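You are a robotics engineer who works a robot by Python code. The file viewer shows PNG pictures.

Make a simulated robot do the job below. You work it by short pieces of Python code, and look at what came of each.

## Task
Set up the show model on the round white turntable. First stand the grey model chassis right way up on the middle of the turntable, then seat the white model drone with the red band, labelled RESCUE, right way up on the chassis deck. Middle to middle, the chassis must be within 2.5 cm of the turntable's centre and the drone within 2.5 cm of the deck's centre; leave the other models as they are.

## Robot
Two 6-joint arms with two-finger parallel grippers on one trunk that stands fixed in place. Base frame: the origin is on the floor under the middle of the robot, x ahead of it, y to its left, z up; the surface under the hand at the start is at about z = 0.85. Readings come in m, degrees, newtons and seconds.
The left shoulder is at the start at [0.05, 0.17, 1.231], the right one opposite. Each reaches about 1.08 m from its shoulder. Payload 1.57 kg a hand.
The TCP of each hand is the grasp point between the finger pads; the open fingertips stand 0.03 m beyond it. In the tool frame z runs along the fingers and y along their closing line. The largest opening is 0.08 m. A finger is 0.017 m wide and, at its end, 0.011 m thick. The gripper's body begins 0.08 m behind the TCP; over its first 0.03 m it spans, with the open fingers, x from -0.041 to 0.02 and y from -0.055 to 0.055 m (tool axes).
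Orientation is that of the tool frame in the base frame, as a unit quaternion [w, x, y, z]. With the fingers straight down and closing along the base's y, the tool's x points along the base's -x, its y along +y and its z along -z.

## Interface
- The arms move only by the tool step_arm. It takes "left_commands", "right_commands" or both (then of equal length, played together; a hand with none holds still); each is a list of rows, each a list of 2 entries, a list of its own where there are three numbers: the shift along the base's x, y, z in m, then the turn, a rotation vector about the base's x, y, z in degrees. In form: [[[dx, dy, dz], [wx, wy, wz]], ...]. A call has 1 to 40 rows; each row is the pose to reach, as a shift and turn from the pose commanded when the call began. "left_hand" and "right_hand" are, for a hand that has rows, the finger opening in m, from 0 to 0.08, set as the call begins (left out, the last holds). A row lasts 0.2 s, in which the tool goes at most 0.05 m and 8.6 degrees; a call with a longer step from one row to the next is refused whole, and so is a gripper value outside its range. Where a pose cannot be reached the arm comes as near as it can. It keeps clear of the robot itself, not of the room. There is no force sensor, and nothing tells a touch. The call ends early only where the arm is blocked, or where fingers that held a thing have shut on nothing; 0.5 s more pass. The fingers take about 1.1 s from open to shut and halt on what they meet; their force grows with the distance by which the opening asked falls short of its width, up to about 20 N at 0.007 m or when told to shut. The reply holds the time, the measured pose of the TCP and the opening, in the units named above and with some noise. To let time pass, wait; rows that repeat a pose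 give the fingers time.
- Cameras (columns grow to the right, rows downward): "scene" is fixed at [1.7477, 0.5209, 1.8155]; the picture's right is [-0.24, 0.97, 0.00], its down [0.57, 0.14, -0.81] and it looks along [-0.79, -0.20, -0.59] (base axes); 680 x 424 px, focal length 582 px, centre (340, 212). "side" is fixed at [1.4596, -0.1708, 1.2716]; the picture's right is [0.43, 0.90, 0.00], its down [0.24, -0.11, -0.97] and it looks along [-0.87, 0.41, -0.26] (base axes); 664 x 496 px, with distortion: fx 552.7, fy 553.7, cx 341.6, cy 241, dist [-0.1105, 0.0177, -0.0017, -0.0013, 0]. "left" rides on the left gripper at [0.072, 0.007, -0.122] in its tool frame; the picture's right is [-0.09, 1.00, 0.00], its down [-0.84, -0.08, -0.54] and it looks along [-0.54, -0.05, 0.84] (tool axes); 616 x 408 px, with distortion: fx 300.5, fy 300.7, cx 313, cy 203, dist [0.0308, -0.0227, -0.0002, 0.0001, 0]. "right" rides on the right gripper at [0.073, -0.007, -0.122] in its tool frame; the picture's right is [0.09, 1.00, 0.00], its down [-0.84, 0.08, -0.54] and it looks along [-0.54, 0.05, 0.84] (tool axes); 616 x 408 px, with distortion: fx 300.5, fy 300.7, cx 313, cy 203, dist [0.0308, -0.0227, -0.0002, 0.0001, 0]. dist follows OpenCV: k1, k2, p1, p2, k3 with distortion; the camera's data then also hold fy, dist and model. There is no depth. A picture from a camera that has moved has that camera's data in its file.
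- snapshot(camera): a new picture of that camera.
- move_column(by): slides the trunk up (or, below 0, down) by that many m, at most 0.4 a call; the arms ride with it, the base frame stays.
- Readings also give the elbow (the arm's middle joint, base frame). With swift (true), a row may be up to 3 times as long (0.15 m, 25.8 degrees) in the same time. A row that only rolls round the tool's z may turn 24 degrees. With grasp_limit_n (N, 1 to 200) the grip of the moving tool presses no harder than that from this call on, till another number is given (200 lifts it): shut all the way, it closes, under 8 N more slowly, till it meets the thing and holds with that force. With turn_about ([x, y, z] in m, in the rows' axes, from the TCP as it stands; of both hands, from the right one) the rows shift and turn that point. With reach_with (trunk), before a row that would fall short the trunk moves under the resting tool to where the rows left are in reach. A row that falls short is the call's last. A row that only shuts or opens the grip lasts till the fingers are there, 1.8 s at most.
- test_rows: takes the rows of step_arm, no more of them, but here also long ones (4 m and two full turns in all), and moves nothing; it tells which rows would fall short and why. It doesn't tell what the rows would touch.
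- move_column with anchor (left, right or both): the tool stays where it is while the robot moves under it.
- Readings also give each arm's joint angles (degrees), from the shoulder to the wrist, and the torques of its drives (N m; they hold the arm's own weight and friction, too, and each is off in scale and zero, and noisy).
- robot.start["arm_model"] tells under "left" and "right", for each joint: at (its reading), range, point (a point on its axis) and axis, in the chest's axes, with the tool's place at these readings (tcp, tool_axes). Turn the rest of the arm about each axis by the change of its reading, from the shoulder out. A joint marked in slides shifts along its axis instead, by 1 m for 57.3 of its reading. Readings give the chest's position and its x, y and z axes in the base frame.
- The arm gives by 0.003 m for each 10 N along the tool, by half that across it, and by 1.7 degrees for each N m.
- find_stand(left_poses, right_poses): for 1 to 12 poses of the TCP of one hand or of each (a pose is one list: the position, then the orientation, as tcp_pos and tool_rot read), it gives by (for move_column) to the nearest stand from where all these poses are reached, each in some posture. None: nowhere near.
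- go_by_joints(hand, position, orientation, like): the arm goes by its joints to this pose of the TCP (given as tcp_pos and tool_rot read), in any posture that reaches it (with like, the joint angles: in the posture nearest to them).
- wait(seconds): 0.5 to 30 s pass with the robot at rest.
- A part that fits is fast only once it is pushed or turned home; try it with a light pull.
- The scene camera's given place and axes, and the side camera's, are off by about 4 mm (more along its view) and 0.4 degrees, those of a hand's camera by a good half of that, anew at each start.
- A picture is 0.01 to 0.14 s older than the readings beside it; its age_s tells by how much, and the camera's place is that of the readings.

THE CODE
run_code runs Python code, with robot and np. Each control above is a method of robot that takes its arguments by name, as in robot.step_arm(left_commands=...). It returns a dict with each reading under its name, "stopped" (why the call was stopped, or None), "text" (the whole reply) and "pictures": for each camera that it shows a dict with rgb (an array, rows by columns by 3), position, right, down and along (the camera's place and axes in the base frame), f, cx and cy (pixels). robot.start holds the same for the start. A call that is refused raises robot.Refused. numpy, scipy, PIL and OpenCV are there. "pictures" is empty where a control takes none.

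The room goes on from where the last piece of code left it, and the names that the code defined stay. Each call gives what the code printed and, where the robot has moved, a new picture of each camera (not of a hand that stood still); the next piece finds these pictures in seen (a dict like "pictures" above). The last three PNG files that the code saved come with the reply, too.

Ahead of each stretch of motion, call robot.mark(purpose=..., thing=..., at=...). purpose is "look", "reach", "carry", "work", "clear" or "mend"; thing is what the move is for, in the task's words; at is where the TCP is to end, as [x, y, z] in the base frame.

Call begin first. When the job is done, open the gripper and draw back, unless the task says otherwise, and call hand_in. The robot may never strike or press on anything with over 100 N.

Request:
begin()

```text
The code runs in /workdir/runs/start0.
time: 0.0
left_tcp_pos: [0.2056, 0.6365, 1.0095]
left_tool_rot: [0.001, 0.0, 1.0, 0.0]
left_opening: 0.0801
left_joint angles: [71.6, 0.0, 3.2, 2.1, 0.0, -90.0, -71.6]
left_joint torques: [0.02, 0.01, 0.24, -0.1, -0.03, 0.01, 0.01]
left_elbow: [0.1706, 0.5399, 1.2291]
right_tcp_pos: [0.7934, -0.1684, 1.0106]
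right_tool_rot: [0.0, 0.001, 1.0, -0.001]
right_opening: 0.0799
right_joint angles: [0.0, 0.0, 9.8, 9.8, 0.0, -90.0, 0.0]
right_joint torques: [-0.07, -0.16, 0.19, 0.09, 0.0, -0.03, 0.0]
right_elbow: [0.6921, -0.1712, 1.2341]
trunk travel left (down, up): [-0.736, 0.234]
chest position: [0.0004, 0.0008, 1.2298]
chest axes: [[1.0, 0.0, -0.0002], [0.0, 1.0, -0.0006], [0.0002, 0.0006, 1.0]]
at 0 s; pictures: scene, right, left, side
```

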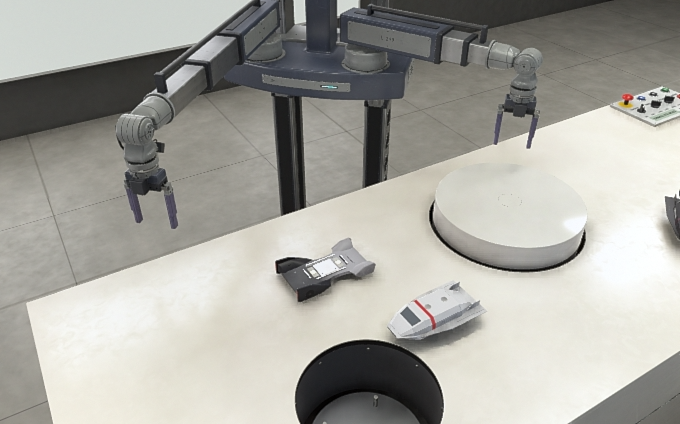

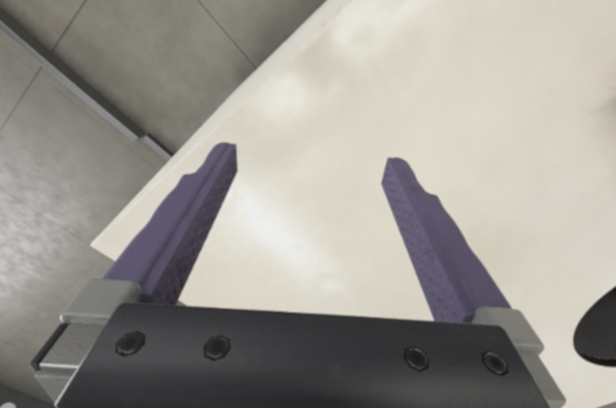

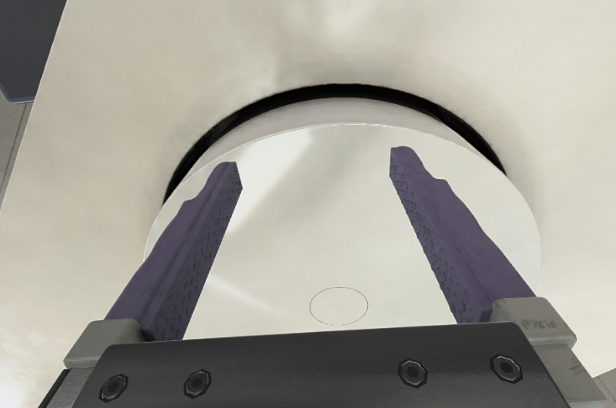

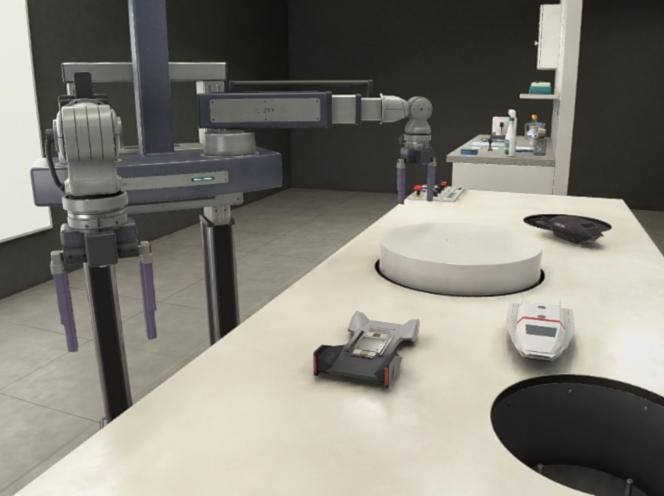

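```python
import cv2, json
from PIL import Image
S=robot.start
print(S.keys())
print(S['arm_model'])
for k,p in S['pictures'].items():
    print(k,{a:b for a,b in p.items() if a!='rgb'})
def crop(p,box,s,name):
    im=Image.fromarray(p['rgb'] if isinstance(p,dict) else p).crop(box); im=im.resize((im.width*s,im.height*s),Image.BICUBIC); im.save(name)
crop(S['pictures']['scene'],(260,220,500,360),5,'a.png')
crop(S['pictures']['side'],(295,280,595,405),4,'b.png')
crop(S['pictures']['side'],(360,170,664,310),4,'c.png')
```

```text
dict_keys(['stopped', 'text', 'time', 'left_tcp_pos', 'left_tool_rot', 'left_opening', 'left_joint angles', 'left_joint torques', 'left_elbow', 'right_tcp_pos', 'right_tool_rot', 'right_opening', 'right_joint angles', 'right_joint torques', 'right_elbow', 'trunk travel left (down, up)', 'chest position', 'chest axes', 'pictures', 'arm_model'])
{'left': {'at': [71.62, 0.0, 3.16, 2.07, 0.0, -90.01, -71.62], 'range': [[-107.0, 107.0], [0.0, 0.0], [0.0, 14.0], [0.0, 14.0], [-164.0, 164.0], [-115.0, 115.0], [-172.0, 172.0]], 'point': [[0.0498, 0.1693, -0.1092], [0.0498, 0.1692, 0.0008], [0.1555, 0.4873, 0.001], [0.1732, 0.5406, 0.0011], [0.1732, 0.5406, 0.0011], [0.2047, 0.6355, 0.0011], [0.2047, 0.6356, -0.0639]], 'axis': [[-0.0002, -0.0006, 1.0], [0.0, 0.0, 0.0], [0.3154, 0.949, 0.0007], [0.3154, 0.949, 0.0007], [-0.3154, -0.949, -0.0007], [0.949, -0.3154, -0.0001], [-0.0001, -0.0006, 1.0]], 'slides': [False, False, True, True, False, False, False], 'tcp': [0.2048, 0.6357, -0.2189], 'tool_axes': [[-1.0, 0.0, -0.0001], [0.0, 1.0, 0.0006], [0.0001, 0.0006, -1.0]]}, 'right': {'at': [0.0, 0.0, 9.81, 9.81, -0.01, -89.98, -0.01], 'range': [[-107.0, 107.0], [0.0, 0.0], [0.0, 14.0], [0.0, 14.0], [-164.0, 164.0], [-115.0, 115.0], [-172.0, 172.0]], 'point': [[0.0498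, -0.1707, -0.1094], [0.0498, -0.1708, 0.0006], [0.501, -0.1708, 0.0007], [0.6922, -0.1708, 0.0007], [0.6922, -0.1708, 0.0007], [0.7922, -0.1708, 0.0007], [0.7922, -0.1708, -0.0643]], 'axis': [[0.0002, 0.0006, -1.0], [0.0, 0.0, 0.0], [1.0, -0.0001, 0.0002], [1.0, -0.0001, 0.0002], [1.0, -0.0001, 0.0002], [-0.0001, -1.0, -0.0005], [0.0006, 0.0005, -1.0]], 'slides': [False, False, True, True, False, False, False], 'tcp': [0.7923, -0.1707, -0.2193], 'tool_axes': [[-1.0, 0.0, -0.0006], [0.0, 1.0, 0.0005], [0.0006, 0.0005, -1.0]]}}
scene {'position': array([1.7477, 0.5209, 1.8155]), 'right': array([-0.2427,  0.9701,  0.    ]), 'down': array([ 0.5681,  0.1421, -0.8106]), 'along': array([-0.7863, -0.1967, -0.5856]), 'f': 582.5, 'cx': 340.0, 'cy': 212.0, 'age_s': 0.126}
right {'position': array([ 0.7197, -0.1771,  1.1314]), 'right': array([-0.0915,  0.9958, -0.001 ]), 'down': array([0.8367, 0.0774, 0.5422]), 'along': array([ 0.5401,  0.0488, -0.8402]), 'f': 300.5, 'cx': 313.0, 'cy': 203.0, 'fy': 300.7, 'dist': array([ 0.0308, -0.0227, -0.0002,  0.0001,  0.    ]), 'model': 'radial', 'age_s': 0.127}
left {'position': array([0.1326, 0.6428, 1.1322]), 'right': array([ 9.190e-02,  9.958e-01, -9.000e-04]), 'down': array([ 0.8377, -0.0768,  0.5407]), 'along': array([ 0.5384, -0.0504, -0.8412]), 'f': 300.5, 'cx': 313.0, 'cy': 203.0, 'fy': 300.7, 'dist': array([ 0.0308, -0.0227, -0.0002,  0.0001,  0.    ]), 'model': 'radial', 'age_s': 0.126}
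side {'position': array([ 1.4596, -0.1708,  1.2716]), 'right': array([0.4272, 0.9042, 0.    ]), 'down': array([ 0.2361, -0.1115, -0.9653]), 'along': array([-0.8728,  0.4123, -0.2611]), 'f': 552.7, 'cx': 341.6, 'cy': 241.0, 'fy': 553.7, 'dist': array([-0.1105,  0.0177, -0.0017, -0.0013,  0.    ]), 'model': 'radial', 'age_s': 0.131}
at 0 s; pictures: a.png, b.png, c.png
```

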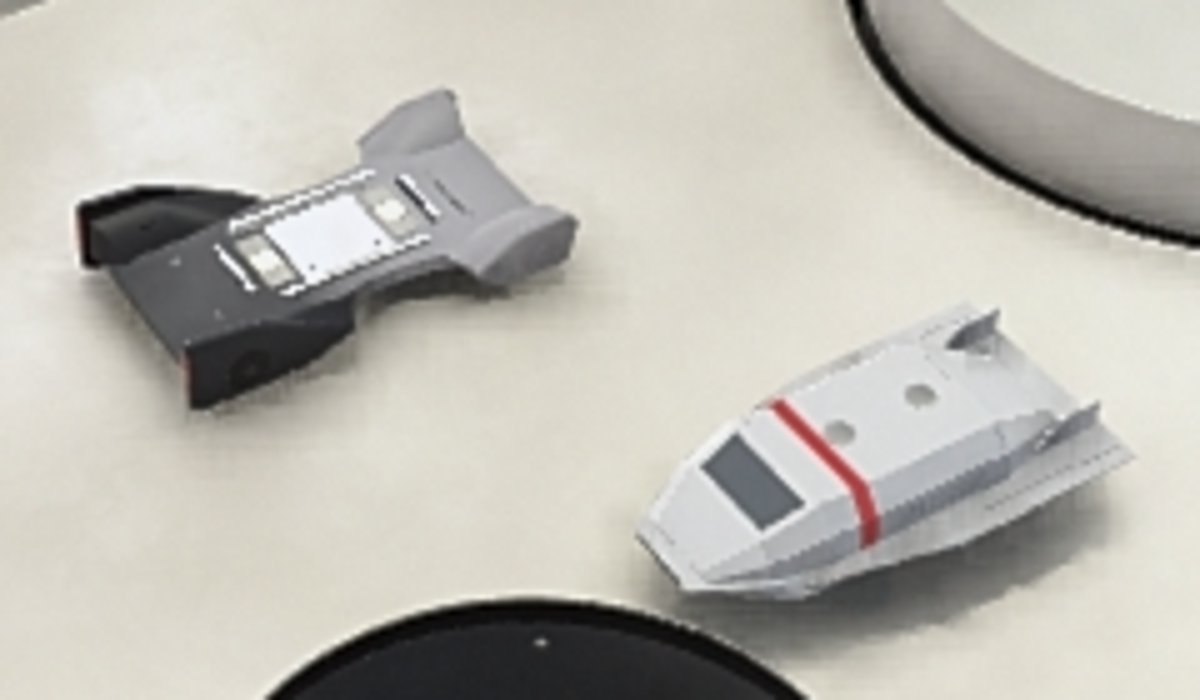

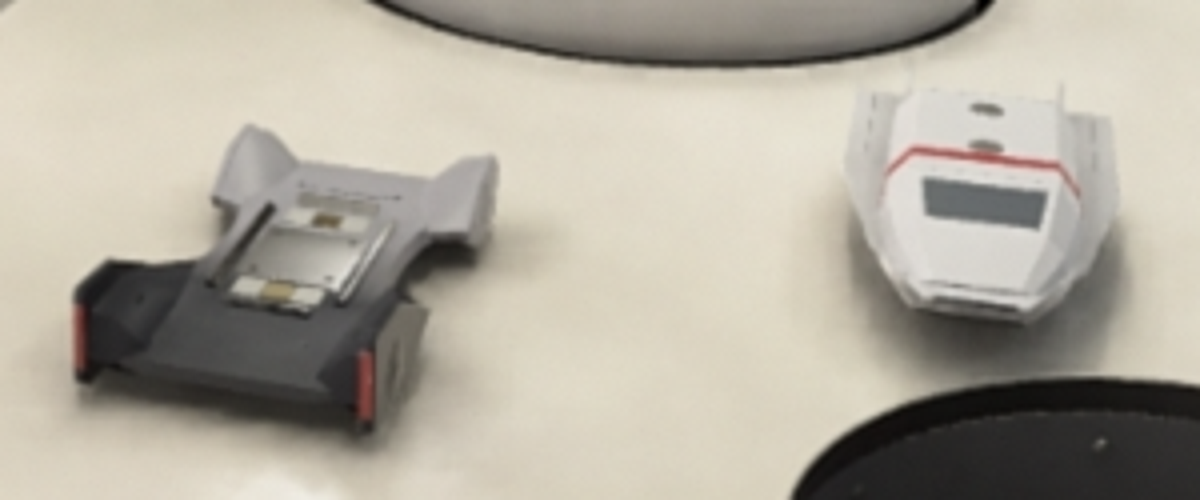

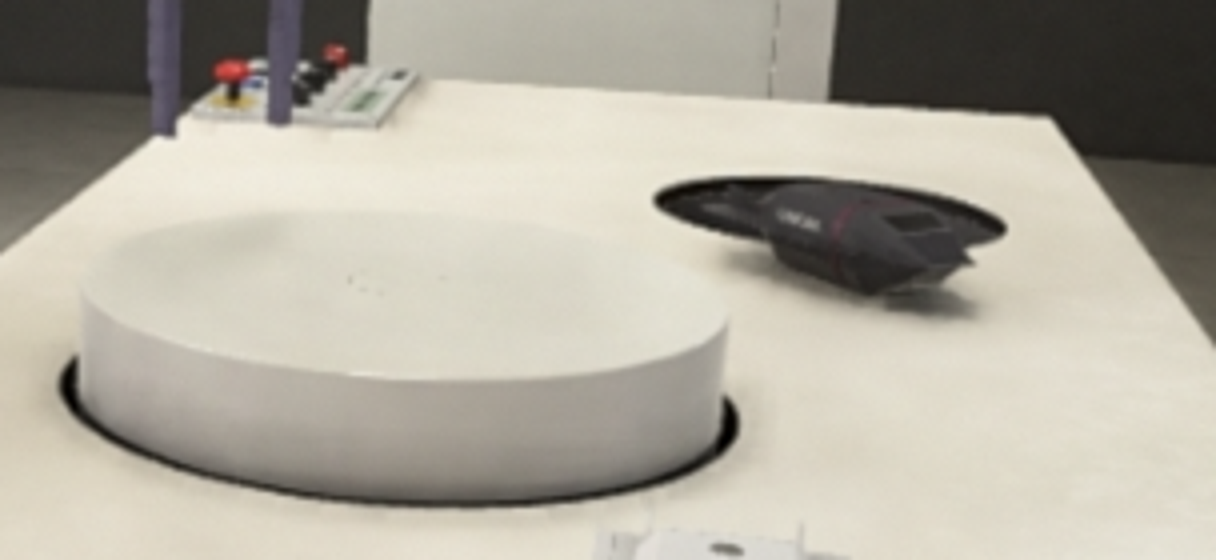

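```python
def KD(p):
    K=np.array([[p['f'],0,p['cx']],[0,p.get('fy',p['f']),p['cy']],[0,0,1.]])
    D=np.array(p.get('dist',np.zeros(5)),float)
    return K,D
def Rm(p): return np.array([p['right'],p['down'],p['along']])
def ray(p,uv):
    K,D=KD(p)
    n=cv2.undistortPointsIter(np.array([[uv]],float),K,D,None,None,(3,50,1e-9))[0,0]
    d=Rm(p).T@np.array([n[0],n[1],1.]); return np.array(p['position']),d/np.linalg.norm(d)
def onz(p,uv,z):
    o,d=ray(p,uv); return o+d*(z-o[2])/d[2]
def proj(p,X):
    K,D=KD(p); X=np.atleast_2d(np.array(X,float))
    c=(X-p['position'])@Rm(p).T
    return cv2.projectPoints(c,np.zeros(3),np.zeros(3),K,D)[0][:,0]
def tri(*obs):
    A=np.zeros((3,3));b=np.zeros(3);rs=[]
    for p,uv in obs:
        o,d=ray(p,uv);M=np.eye(3)-np.outer(d,d);A+=M;b+=M@o;rs.append((o,M))
    X=np.linalg.solve(A,b)
    return X,[round(float(np.linalg.norm(M@(X-o))),4) for o,M in rs]
def avg(cam,n=8):
    ps=[robot.snapshot(camera=cam)['pictures'][cam] for i in range(n)]
    p=dict(ps[-1]); p['rgb']=np.mean([q['rgb'].astype(float) for q in ps],0).round().astype(np.uint8); return p
np.set_printoptions(precision=4,suppress=True)
sc=avg('scene');sd=avg('side');lf=avg('left')
def crop(p,box,s,name,grid=None):
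    im=Image.fromarray(p['rgb'] if isinstance(p,dict) else p).crop(box); im=im.resize((im.width*s,im.height*s),Image.LANCZOS); im.save(name)
crop(sc,(270,230,390,310),10,'a.png')
crop(sd,(305,302,429,397),10,'b.png')
crop(sc,(380,270,500,350),10,'c.png')
```

```text
at 0 s; pictures: a.png, b.png, c.png
```

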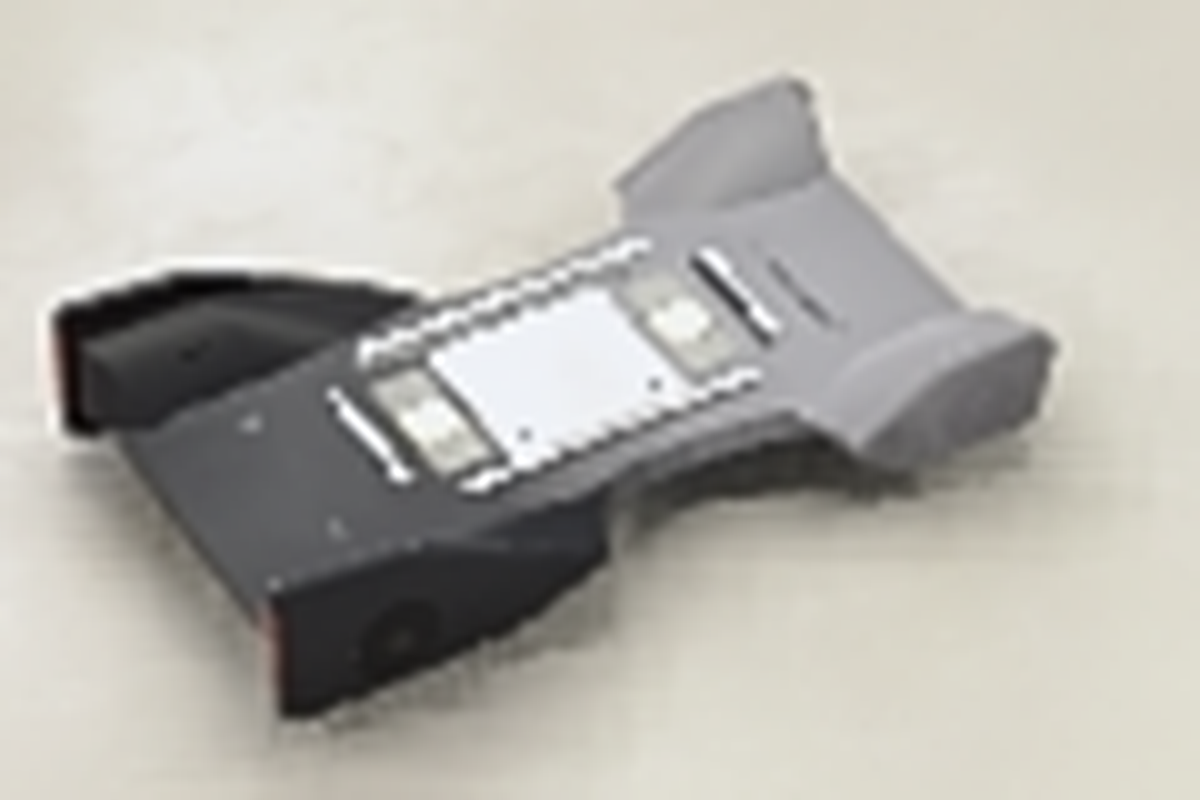

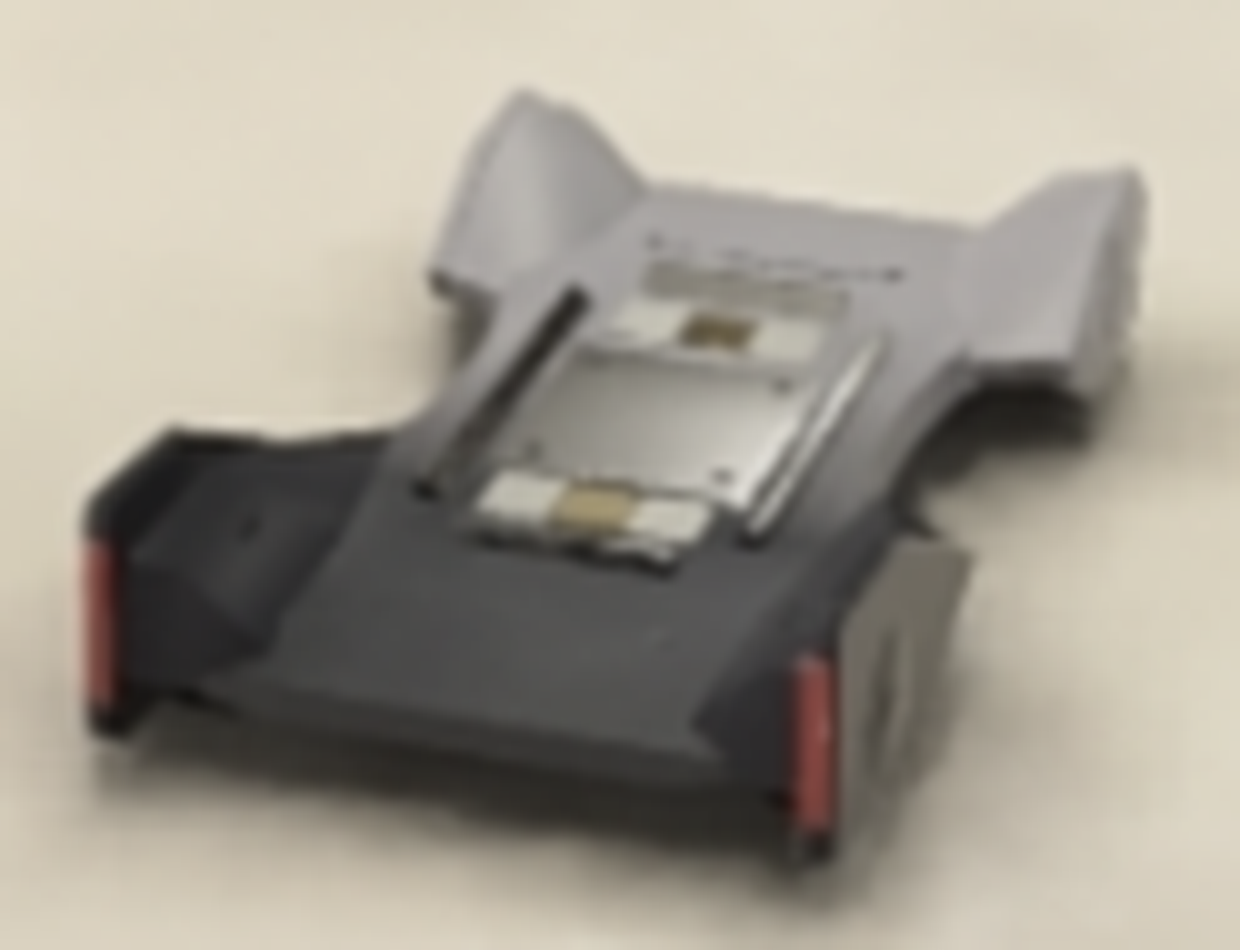

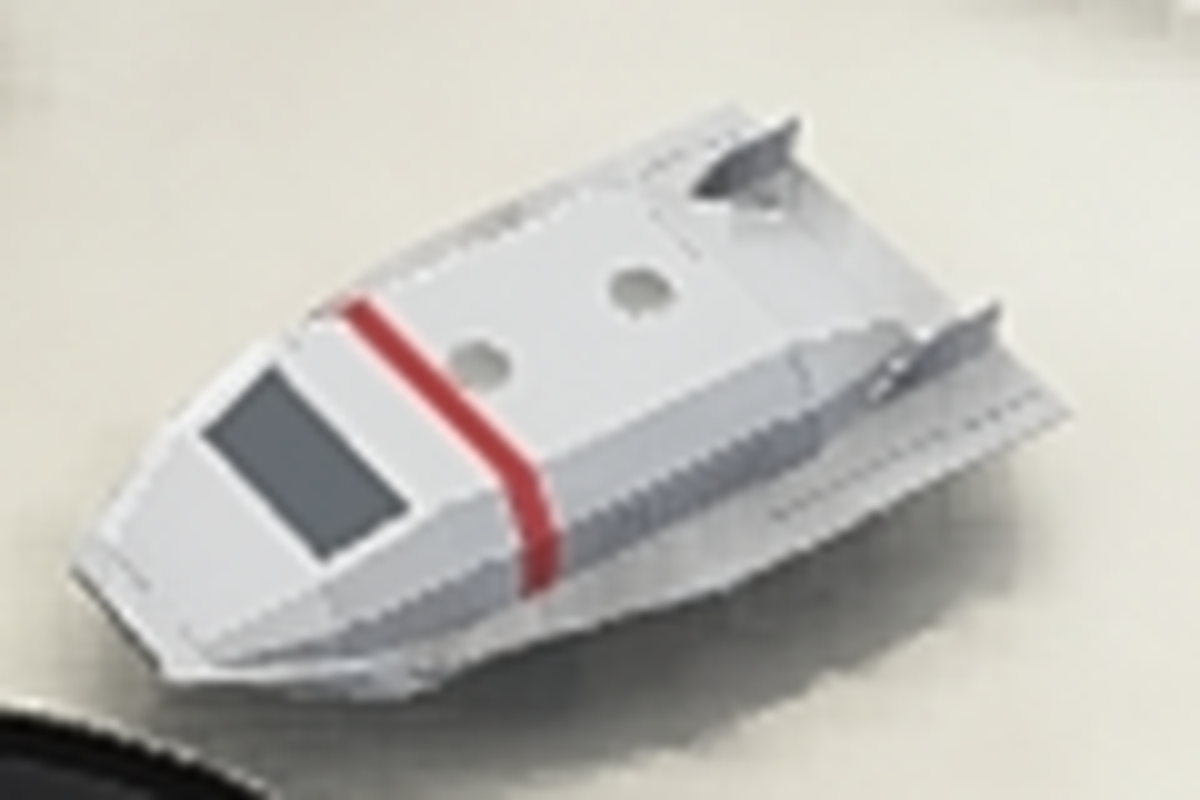

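```python
crop(sd,(495,290,590,375),10,'a.png')
crop(sc,(420,150,600,280),6,'b.png')
crop(lf,(130,70,560,340),3,'c.png')
```

```text
at 0 s; pictures: a.png, b.png, c.png
```

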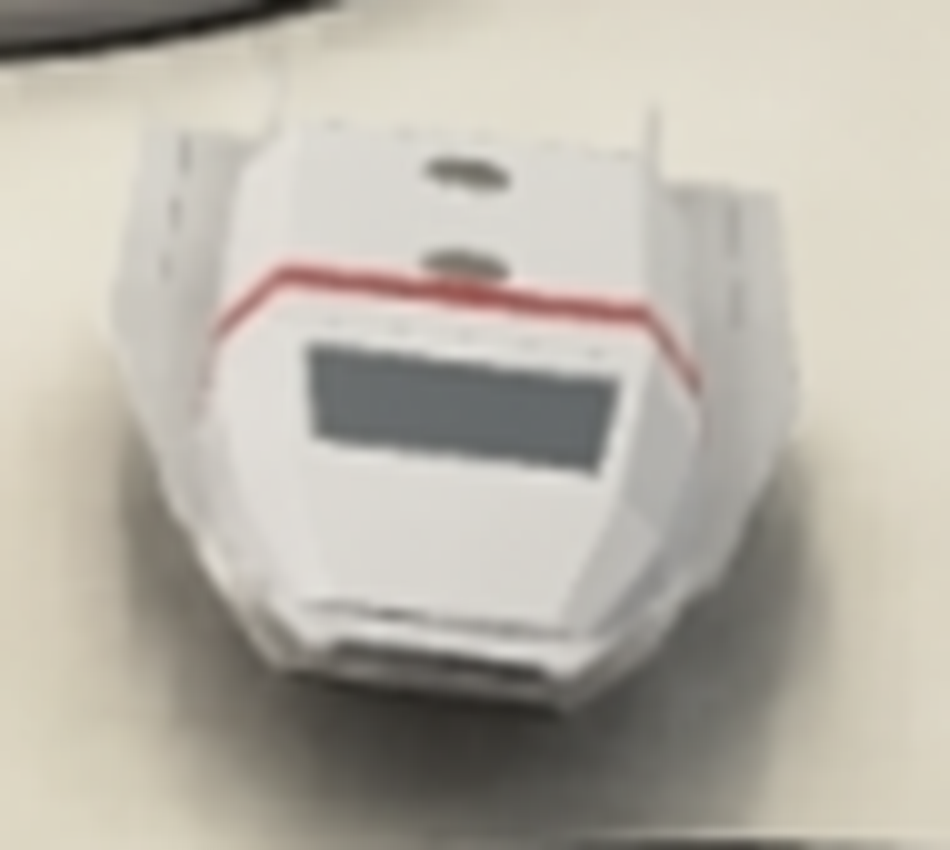

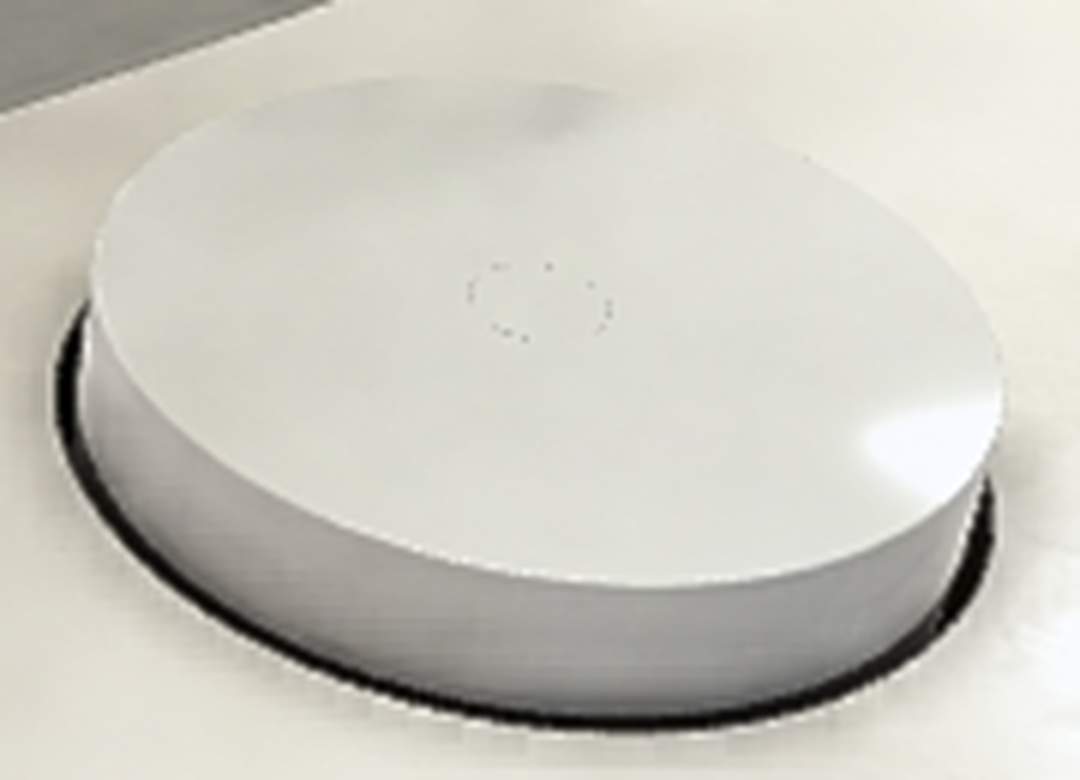

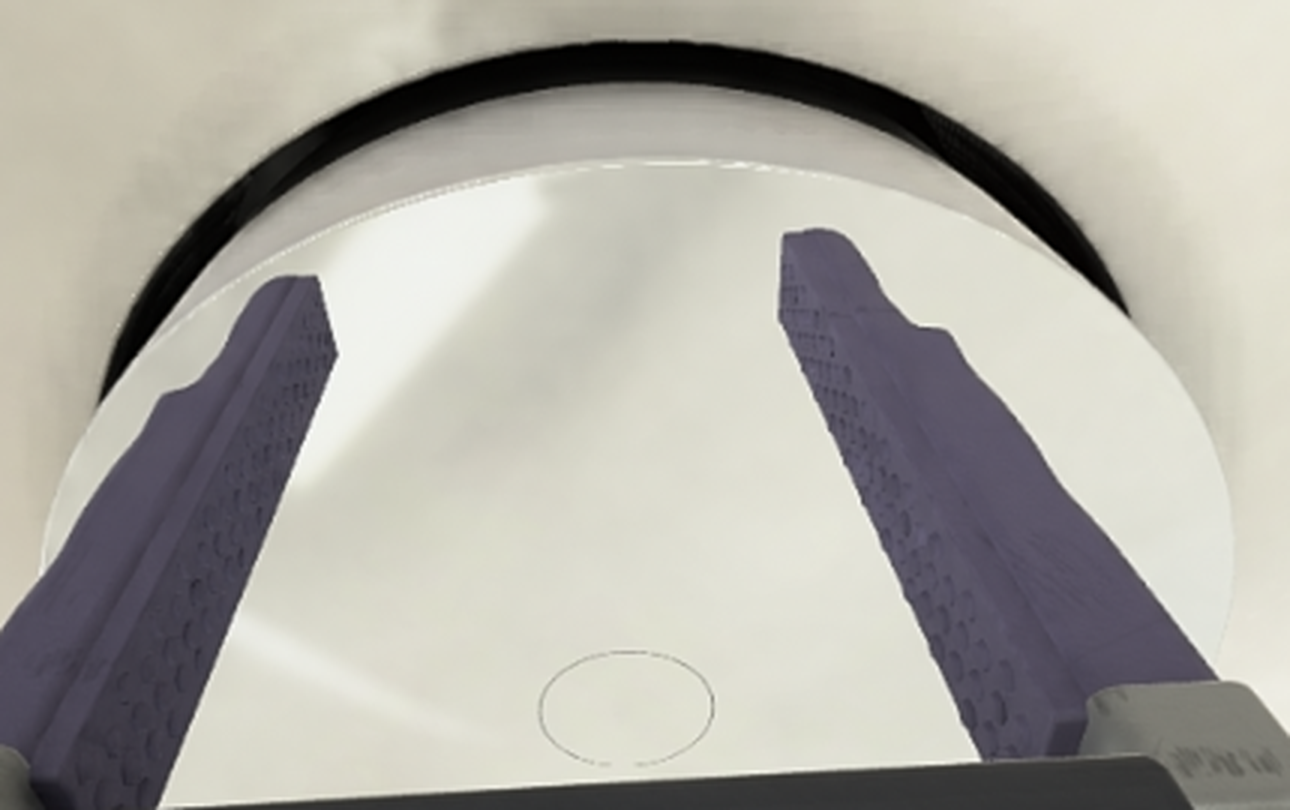

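```python
def U(o,s): return lambda x,y:(o[0]+x/s-0.5,o[1]+y/s-0.5)
a=U((270,230),10);b=U((305,302),10);c=U((380,270),10);d=U((495,290),10)
t1=U((420,150),6);t2=U((130,70),3);t3=U((360,170),4)
print('tt',tri((sc,t1(540,302)),(lf,t2(626,709))), tri((sc,t1(540,302)),(sd,t3(397,281))),tri((sc,t1(540,302)),(lf,t2(626,709)),(sd,t3(397,281))))
ch={'redL_top':(a(60,325),b(98,545)),'redL_bot':(a(68,400),b(102,705)),'redR_top':(a(270,602),b(812,660)),'redR_bot':(a(277,680),b(815,830)),
'botL':(a(72,432),b(103,740)),'botR':(a(288,715),b(817,862)),
'gold_rear':(a(432,422),b(595,507)),'gold_front':(a(678,320),b(718,331)),'screwRR':(a(526,433),b(722,475)),'screwFR':(a(655,384),b(782,386)),
'FLtip':(a(790,78),b(527,92)),'FRtip':(a(1050,335),b(1130,170)),'FLrear':(a(617,186),b(432,272)),'FRrear':(a(858,448),b(1072,365)),
'railRr':(a(470,487),b(750,535)),'railRf':(a(758,374),b(880,338)),'railLr':(a(362,352),b(425,488)),'railLf':(a(648,240),b(578,290))}
C={}
for k,(u,v) in ch.items():
    C[k],e=tri((sc,u),(sd,v));print(k,C[k],e)
dr={'holeF':(c(480,365),d(465,265)),'holeR':(c(641,290),d(467,173)),'winTL':(c(273,365),d(305,345)),'winTR':(c(411,508),d(620,380)),'winBL':(c(200,433),d(315,437)),'winBR':(c(325,564),d(598,475)),
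'bandL':(c(352,303),d(283,272)),'bandR':(c(520,472),d(645,315)),'bandR2':(c(543,545),d(697,385)),'finR':(c(997,303),d(655,103)),'finL':(c(797,118),d(280,60)),'wingR':(c(1075,410),d(778,192)),'wingL':(c(735,100),d(145,125)),
'noseL':(c(72,568),d(310,645)),'noseR':(c(168,675),d(565,672))}
Dn={}
for k,(u,v) in dr.items():
    Dn[k],e=tri((sc,u),(sd,v));print(k,Dn[k],e)
```

```text
tt (array([0.3917, 0.6473, 0.9278]), [0.0025, 0.0025]) (array([0.3917, 0.6518, 0.9226]), [0.0048, 0.0048]) (array([0.3959, 0.6482, 0.9245]), [0.0053, 0.0034, 0.0054])
redL_top [0.7537 0.1133 0.8913] [0.0061, 0.0061]
redL_bot [0.7527 0.1133 0.8649] [0.0073, 0.0073]
redR_top [0.8347 0.1914 0.8929] [0.0059, 0.0059]
redR_bot [0.8347 0.1919 0.8664] [0.0073, 0.0073]
botL [0.7537 0.1139 0.8577] [0.0057, 0.0057]
botR [0.8344 0.1939 0.8584] [0.0052, 0.0052]
gold_rear [0.7454 0.2033 0.8737] [0.0051, 0.0051]
gold_front [0.6965 0.2521 0.8749] [0.0056, 0.0056]
screwRR [0.7448 0.2266 0.8744] [0.0054, 0.0054]
screwFR [0.7195 0.2521 0.874 ] [0.0052, 0.0052]
FLtip [0.6089 0.2597 0.885 ] [0.0054, 0.0054]
FRtip [0.6867 0.3426 0.8827] [0.004, 0.004]
FLrear [0.6444 0.223  0.8703] [0.0054, 0.0054]
FRrear [0.7272 0.3044 0.8709] [0.0056, 0.0056]
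railRr [0.7677 0.2191 0.8756] [0.0053, 0.0053]
railRf [0.7111 0.2758 0.8748] [0.0055, 0.0055]
railLr [0.7279 0.1808 0.8751] [0.0062, 0.0062]
railLf [0.6705 0.238  0.8754] [0.0064, 0.0064]
holeF [0.8389 0.4871 0.9184] [0.0048, 0.0048]
holeR [0.8076 0.5183 0.9181] [0.005, 0.005]
winTL [0.8472 0.4439 0.9158] [0.0049, 0.0049]
winTR [0.8825 0.4782 0.9167] [0.0049, 0.0049]
winBL [0.8641 0.4312 0.909 ] [0.0048, 0.0048]
winBR [0.8944 0.4625 0.9083] [0.0049, 0.0049]
bandL [0.8267 0.4579 0.9182] [0.0049, 0.0049]
bandR [0.8677 0.4991 0.918 ] [0.0048, 0.0048]
bandR2 [0.8751 0.5057 0.9064] [0.004, 0.004]
finR [0.781  0.5943 0.908 ] [0.0043, 0.0043]
finL [0.7319 0.547  0.9081] [0.0044, 0.0044]
wingR [0.7946 0.6139 0.8922] [0.005, 0.005]
wingL [0.7112 0.5332 0.8911] [0.0053, 0.0053]
noseL [0.8899 0.409  0.8889] [0.0045, 0.0045]
noseR [0.9177 0.4342 0.8915] [0.0051, 0.0051]
at 0 s; pictures: none, as the robot has not moved
```

```python
def multi(items,name):
    ims=[]
    for p,box,s in items:
        im=Image.fromarray(p['rgb']).crop(box); ims.append(im.resize((im.width*s,im.height*s),Image.LANCZOS))
    W=sum(i.width for i in ims);H=max(i.height for i in ims)
    o=Image.new('RGB',(W,H));x=0
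    for i in ims:o.paste(i,(x,0));x+=i.width
    o.save(name)
multi([(sc,(120,165,190,235),10),(sc,(485,90,545,160),10)],'a.png')
multi([(sd,(40,230,170,360),6),(sd,(385,140,450,215),8)],'b.png')
```

```text
at 0 s; pictures: a.png, b.png
```

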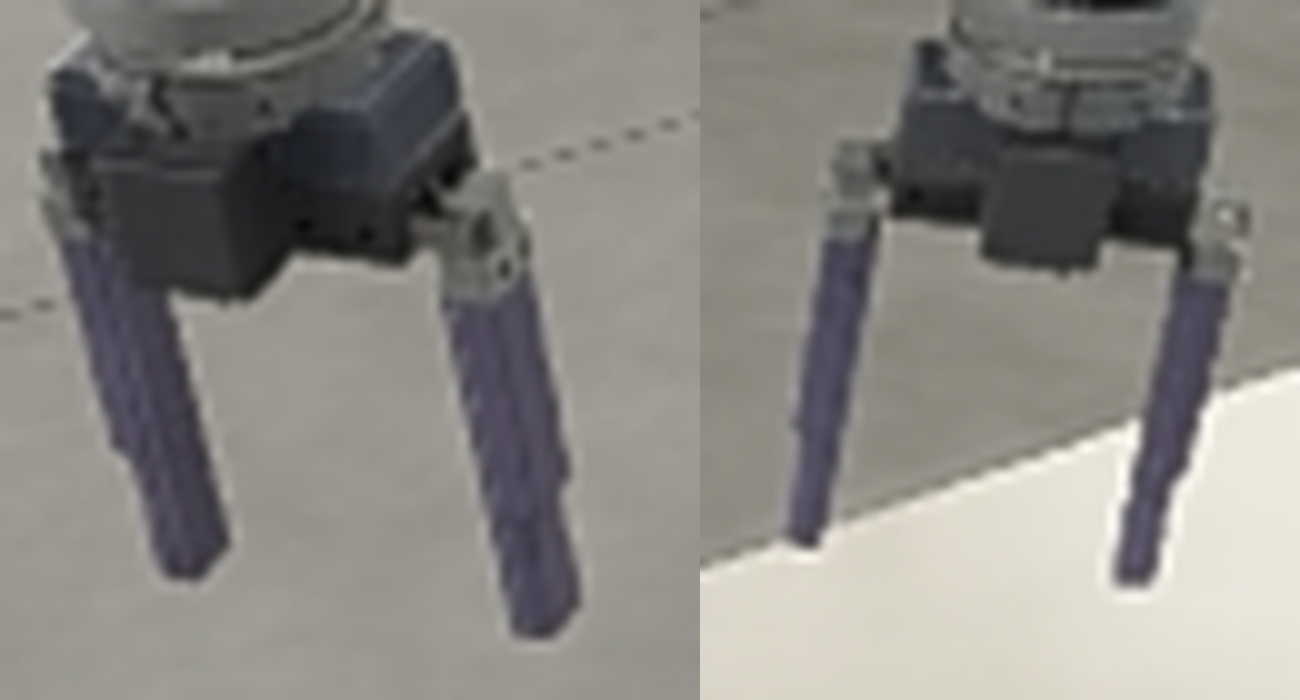

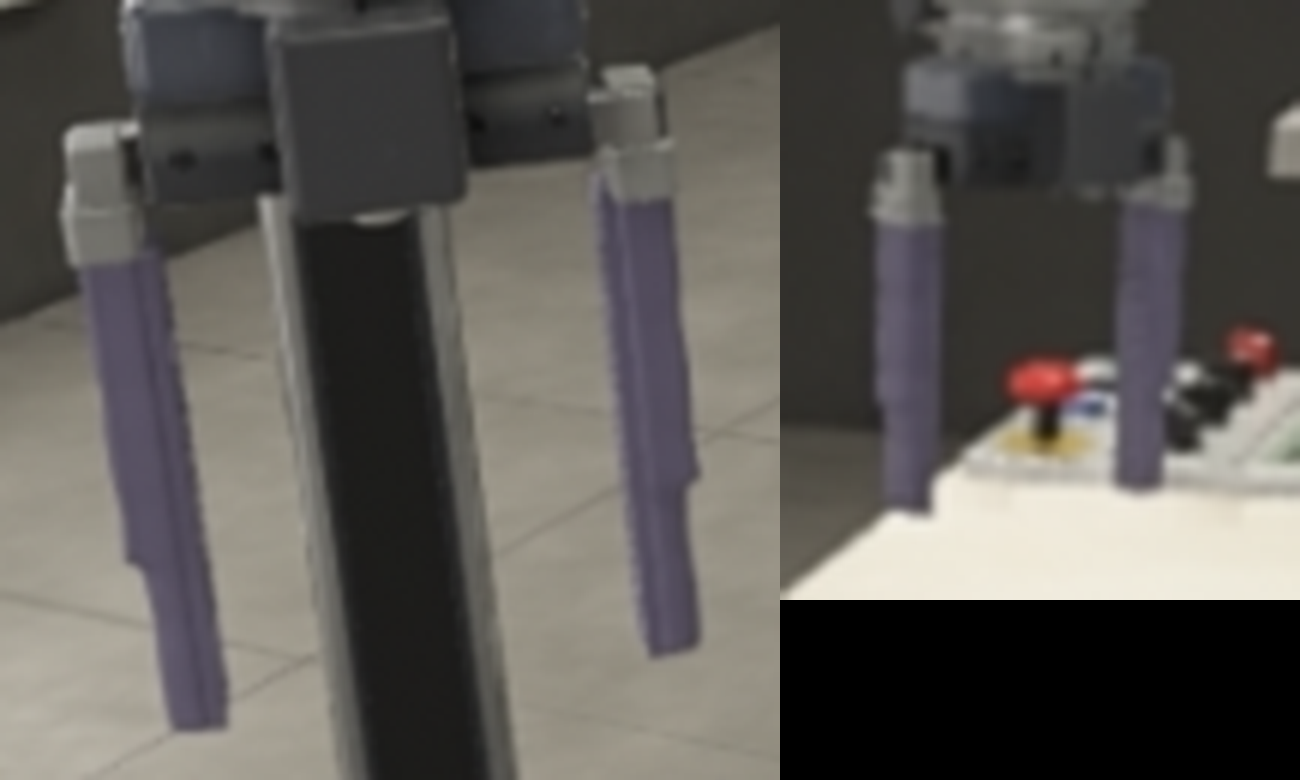

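```python
from scipy.spatial.transform import Rotation as Ro
from scipy.optimize import least_squares
def Q(q): return Ro.from_quat([q[1],q[2],q[3],q[0]])
rd=[robot.snapshot(camera='scene') for i in range(6)]
print(rd[0].keys())
def tips(r,h):
    R=Q(r[h+'_tool_rot']);P=np.array(r[h+'_tcp_pos']);o=r[h+'_opening']/2+0.005
    return [P+R.apply([0,s*o,0.03]) for s in(-1,1)]
T=tips(S,'right')+tips(S,'left')
e1=U((120,165),10);e2=U((485,90),10);e3=U((40,230),6);e4=U((385,140),8)
usc=[e1(192,558),e1(546,615),e2(106,535),e2(436,575)]
usd=[e3(198,720),e3(674,645),e4(128,510),e4(360,487)]
print(proj(sc,T)-usc);print(proj(sd,T)-usd)
def adj(p,x):
    q=dict(p);R=Ro.from_rotvec(x[3:6]);q['position']=p['position']+x[:3]
    for k in('right','down','along'):q[k]=R.apply(p[k])
    return q
pairs=list(ch.values())+list(dr.values())
def res(x):
    A=adj(sc,x[:6]);B=adj(sd,x[6:12]);L=adj(lf,x[12:18]);r=[]
    r+=list(((proj(A,T)-usc)/0.5).ravel())+list(((proj(B,T)-usd)/0.6).ravel())
    for u,v in pairs:
        X,_=tri((A,u),(B,v));r+=list((proj(A,X)[0]-u)/0.6)+list((proj(B,X)[0]-v)/0.6)
    ob=[(A,t1(540,302)),(L,t2(626,709)),(B,t3(397,281))]
    X,_=tri(*ob)
    for p,u in ob:r+=list((proj(p,X)[0]-u)/0.6)
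    for i,s in((0,1),(6,1),(12,.55)):
        r+=list(x[i:i+3]/(0.004*s))+list(x[i+3:i+6]/np.radians(0.3*s))
    return np.array(r)
f=least_squares(res,np.zeros(18),x_scale=0.003);xc=f.x;print(xc[:3],np.degrees(xc[3:6]),xc[6:9],np.degrees(xc[9:12]),xc[12:],f.cost)
SC=adj(sc,xc[:6]);SD=adj(sd,xc[6:12]);LF=adj(lf,xc[12:])
print(proj(SC,T)-usc);print(proj(SD,T)-usd)
TT,e=tri((SC,t1(540,302)),(LF,t2(626,709)),(SD,t3(397,281)));print('tt',TT,e)
for k,(u,v) in ch.items():
    C[k],e=tri((SC,u),(SD,v));print(k,C[k],e)
for k,(u,v) in dr.items():
    Dn[k],e=tri((SC,u),(SD,v));print(k,Dn[k],e)
```

```text
dict_keys(['stopped', 'text', 'taken', 'pictures'])
[[-1.0656  4.3973]
 [-1.9203  4.4151]
 [-2.3512  4.0123]
 [-3.2517  3.7873]]
[[-1.7312 -1.1828]
 [-4.4894 -0.8758]
 [-1.8609  0.8546]
 [-2.8713  1.0333]]
[-0.0028 -0.0013 -0.0036] [ 0.0965 -0.3324  0.2213] [-0.0047 -0.0021 -0.0003] [-0.209   0.017   0.0105] [-0.0012 -0.0008 -0.0015 -0.0003  0.0011 -0.0003] 18.4386935159558
[[ 0.4623 -0.0868]
 [-0.3559  0.0241]
 [ 0.4027  0.184 ]
 [-0.3412  0.0396]]
[[ 1.185   0.019 ]
 [-1.3289 -0.035 ]
 [ 0.2101  0.0765]
 [-0.7866  0.1543]]
tt [0.3978 0.644  0.9192] [0.0005, 0.0004, 0.0007]
redL_top [0.7582 0.1092 0.8891] [0.0002, 0.0002]
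redL_bot [0.757  0.1092 0.8626] [0.0013, 0.0013]
redR_top [0.8372 0.1873 0.8896] [0.0002, 0.0002]
redR_bot [0.8369 0.1878 0.863 ] [0.0015, 0.0015]
botL [0.758  0.1098 0.8554] [0.0004, 0.0004]
botR [0.8367 0.1898 0.8551] [0.0006, 0.0006]
gold_rear [0.7489 0.1988 0.8708] [0.0007, 0.0007]
gold_front [0.7002 0.2473 0.8718] [0.0001, 0.0001]
screwRR [0.748  0.2221 0.8713] [0.0004, 0.0004]
screwFR [0.7228 0.2474 0.8709] [0.0005, 0.0005]
FLtip [0.6138 0.2545 0.8822] [0.0002, 0.0002]
FRtip [0.6897 0.3376 0.8792] [0.0014, 0.0014]
FLrear [0.6492 0.2181 0.8676] [0.0004, 0.0004]
FRrear [0.7299 0.2996 0.8673] [0.0001, 0.0001]
railRr [0.7707 0.2147 0.8725] [0.0004, 0.0004]
railRf [0.7143 0.271  0.8715] [0.0001, 0.0001]
railLr [0.7319 0.1763 0.8724] [0.0004, 0.0004]
railLf [0.6747 0.2332 0.8726] [0.0006, 0.0006]
holeF [0.8392 0.4827 0.9137] [0.0, 0.0]
holeR [0.808  0.5137 0.9134] [0.0003, 0.0003]
winTL [0.8477 0.4395 0.9113] [0.0, 0.0]
winTR [0.8824 0.474  0.9119] [0.0002, 0.0002]
winBL [0.8645 0.4269 0.9045] [0.0002, 0.0002]
winBR [0.8943 0.4584 0.9035] [0.0, 0.0]
bandL [0.8273 0.4534 0.9136] [0.0, 0.0]
bandR [0.8677 0.4948 0.9132] [0.0, 0.0]
bandR2 [0.875  0.5015 0.9016] [0.0007, 0.0007]
finR [0.7812 0.5895 0.903 ] [0.0003, 0.0003]
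finL [0.7328 0.5419 0.9035] [0.0004, 0.0004]
wingR [0.7945 0.6093 0.8871] [0.0004, 0.0004]
wingL [0.7124 0.5281 0.8865] [0.0004, 0.0004]
noseL [0.8901 0.4049 0.8843] [0.0005, 0.0005]
noseR [0.9175 0.4302 0.8866] [0.0002, 0.0002]
at 0 s; pictures: none, as the robot has not moved
```

```python
def ortho(p,ctr,yaw,z,L=0.13,W=0.08,s=4500,grid=True):
    u=np.array([np.cos(np.radians(yaw)),np.sin(np.radians(yaw))]);v=np.array([-u[1],u[0]])
    nx,ny=int(2*L*s),int(2*W*s)
    X,Y=np.meshgrid((np.arange(nx)/s-L),(W-np.arange(ny)/s))
    P=np.stack([ctr[0]+X*u[0]+Y*v[0],ctr[1]+X*u[1]+Y*v[1],np.full_like(X,z)],-1).reshape(-1,3)
    cc=(P-p['position'])@Rm(p).T;K,D=KD(p);x=cc[:,0]/cc[:,2];y=cc[:,1]/cc[:,2];r2=x*x+y*y;k=1+D[0]*r2+D[1]*r2*r2
    xd=x*k+2*D[2]*x*y+D[3]*(r2+2*x*x);yd=y*k+D[2]*(r2+2*y*y)+2*D[3]*x*y
    m=np.stack([K[0,0]*xd+K[0,2],K[1,1]*yd+K[1,2]],-1).reshape(ny,nx,2).astype(np.float32)
    im=cv2.remap(p['rgb'],m[...,0],m[...,1],cv2.INTER_CUBIC)
    if grid:
        g=im.copy()
        for i in range(-int(L*100),int(L*100)+1):
            xx=int((i/100+L)*s);cv2.line(g,(xx,0),(xx,ny),(0,0,255) if i%5 else (255,0,0),1);cv2.putText(g,str(i),(xx+2,12),0,0.4,(0,0,0))
        for i in range(-int(W*100),int(W*100)+1):
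            yy=int((W-i/100)*s);cv2.line(g,(0,yy),(nx,yy),(0,0,255) if i%5 else (255,0,0),1);cv2.putText(g,str(i),(2,yy-2),0,0.4,(0,0,0))
        im=(0.55*im+0.45*g).astype(np.uint8)
    return im
cc=(C['gold_rear']+C['gold_front'])/2;dv=C['gold_front']-C['gold_rear'];print(cc,np.degrees(np.arctan2(dv[1],dv[0])))
dv=(C['FLtip']+C['FRtip']-C['redL_top']-C['redR_top'])/2;print((C['FLtip']+C['FRtip']+C['redL_top']+C['redR_top'])/4,np.linalg.norm(dv),np.degrees(np.arctan2(dv[1],dv[0])))
dc=(Dn['wingL']+Dn['wingR']+Dn['noseL']+Dn['noseR'])/4;dv=(Dn['wingL']+Dn['wingR']-Dn['noseL']-Dn['noseR'])/2;print(dc,np.linalg.norm(dv),np.degrees(np.arctan2(dv[1],dv[0])))
Image.fromarray(np.vstack([ortho(SC,cc,135,0.870),ortho(SD,cc,135,0.870)])).save('a.png')
Image.fromarray(np.vstack([ortho(SC,dc,135,0.9015),ortho(SD,dc,135,0.9015)])).save('b.png')
Image.fromarray(np.vstack([ortho(SC,dc,135,0.887),ortho(SD,dc,135,0.887)])).save('c.png')
```

```text
[0.7245 0.2231 0.8713] 135.0737477018293
[0.7247 0.2221 0.885 ] 0.20790027887567106 134.63067226134277
[0.8286 0.4931 0.8861] 0.21316162915919173 134.85185511278132
at 0 s; pictures: a.png, b.png, c.png
```

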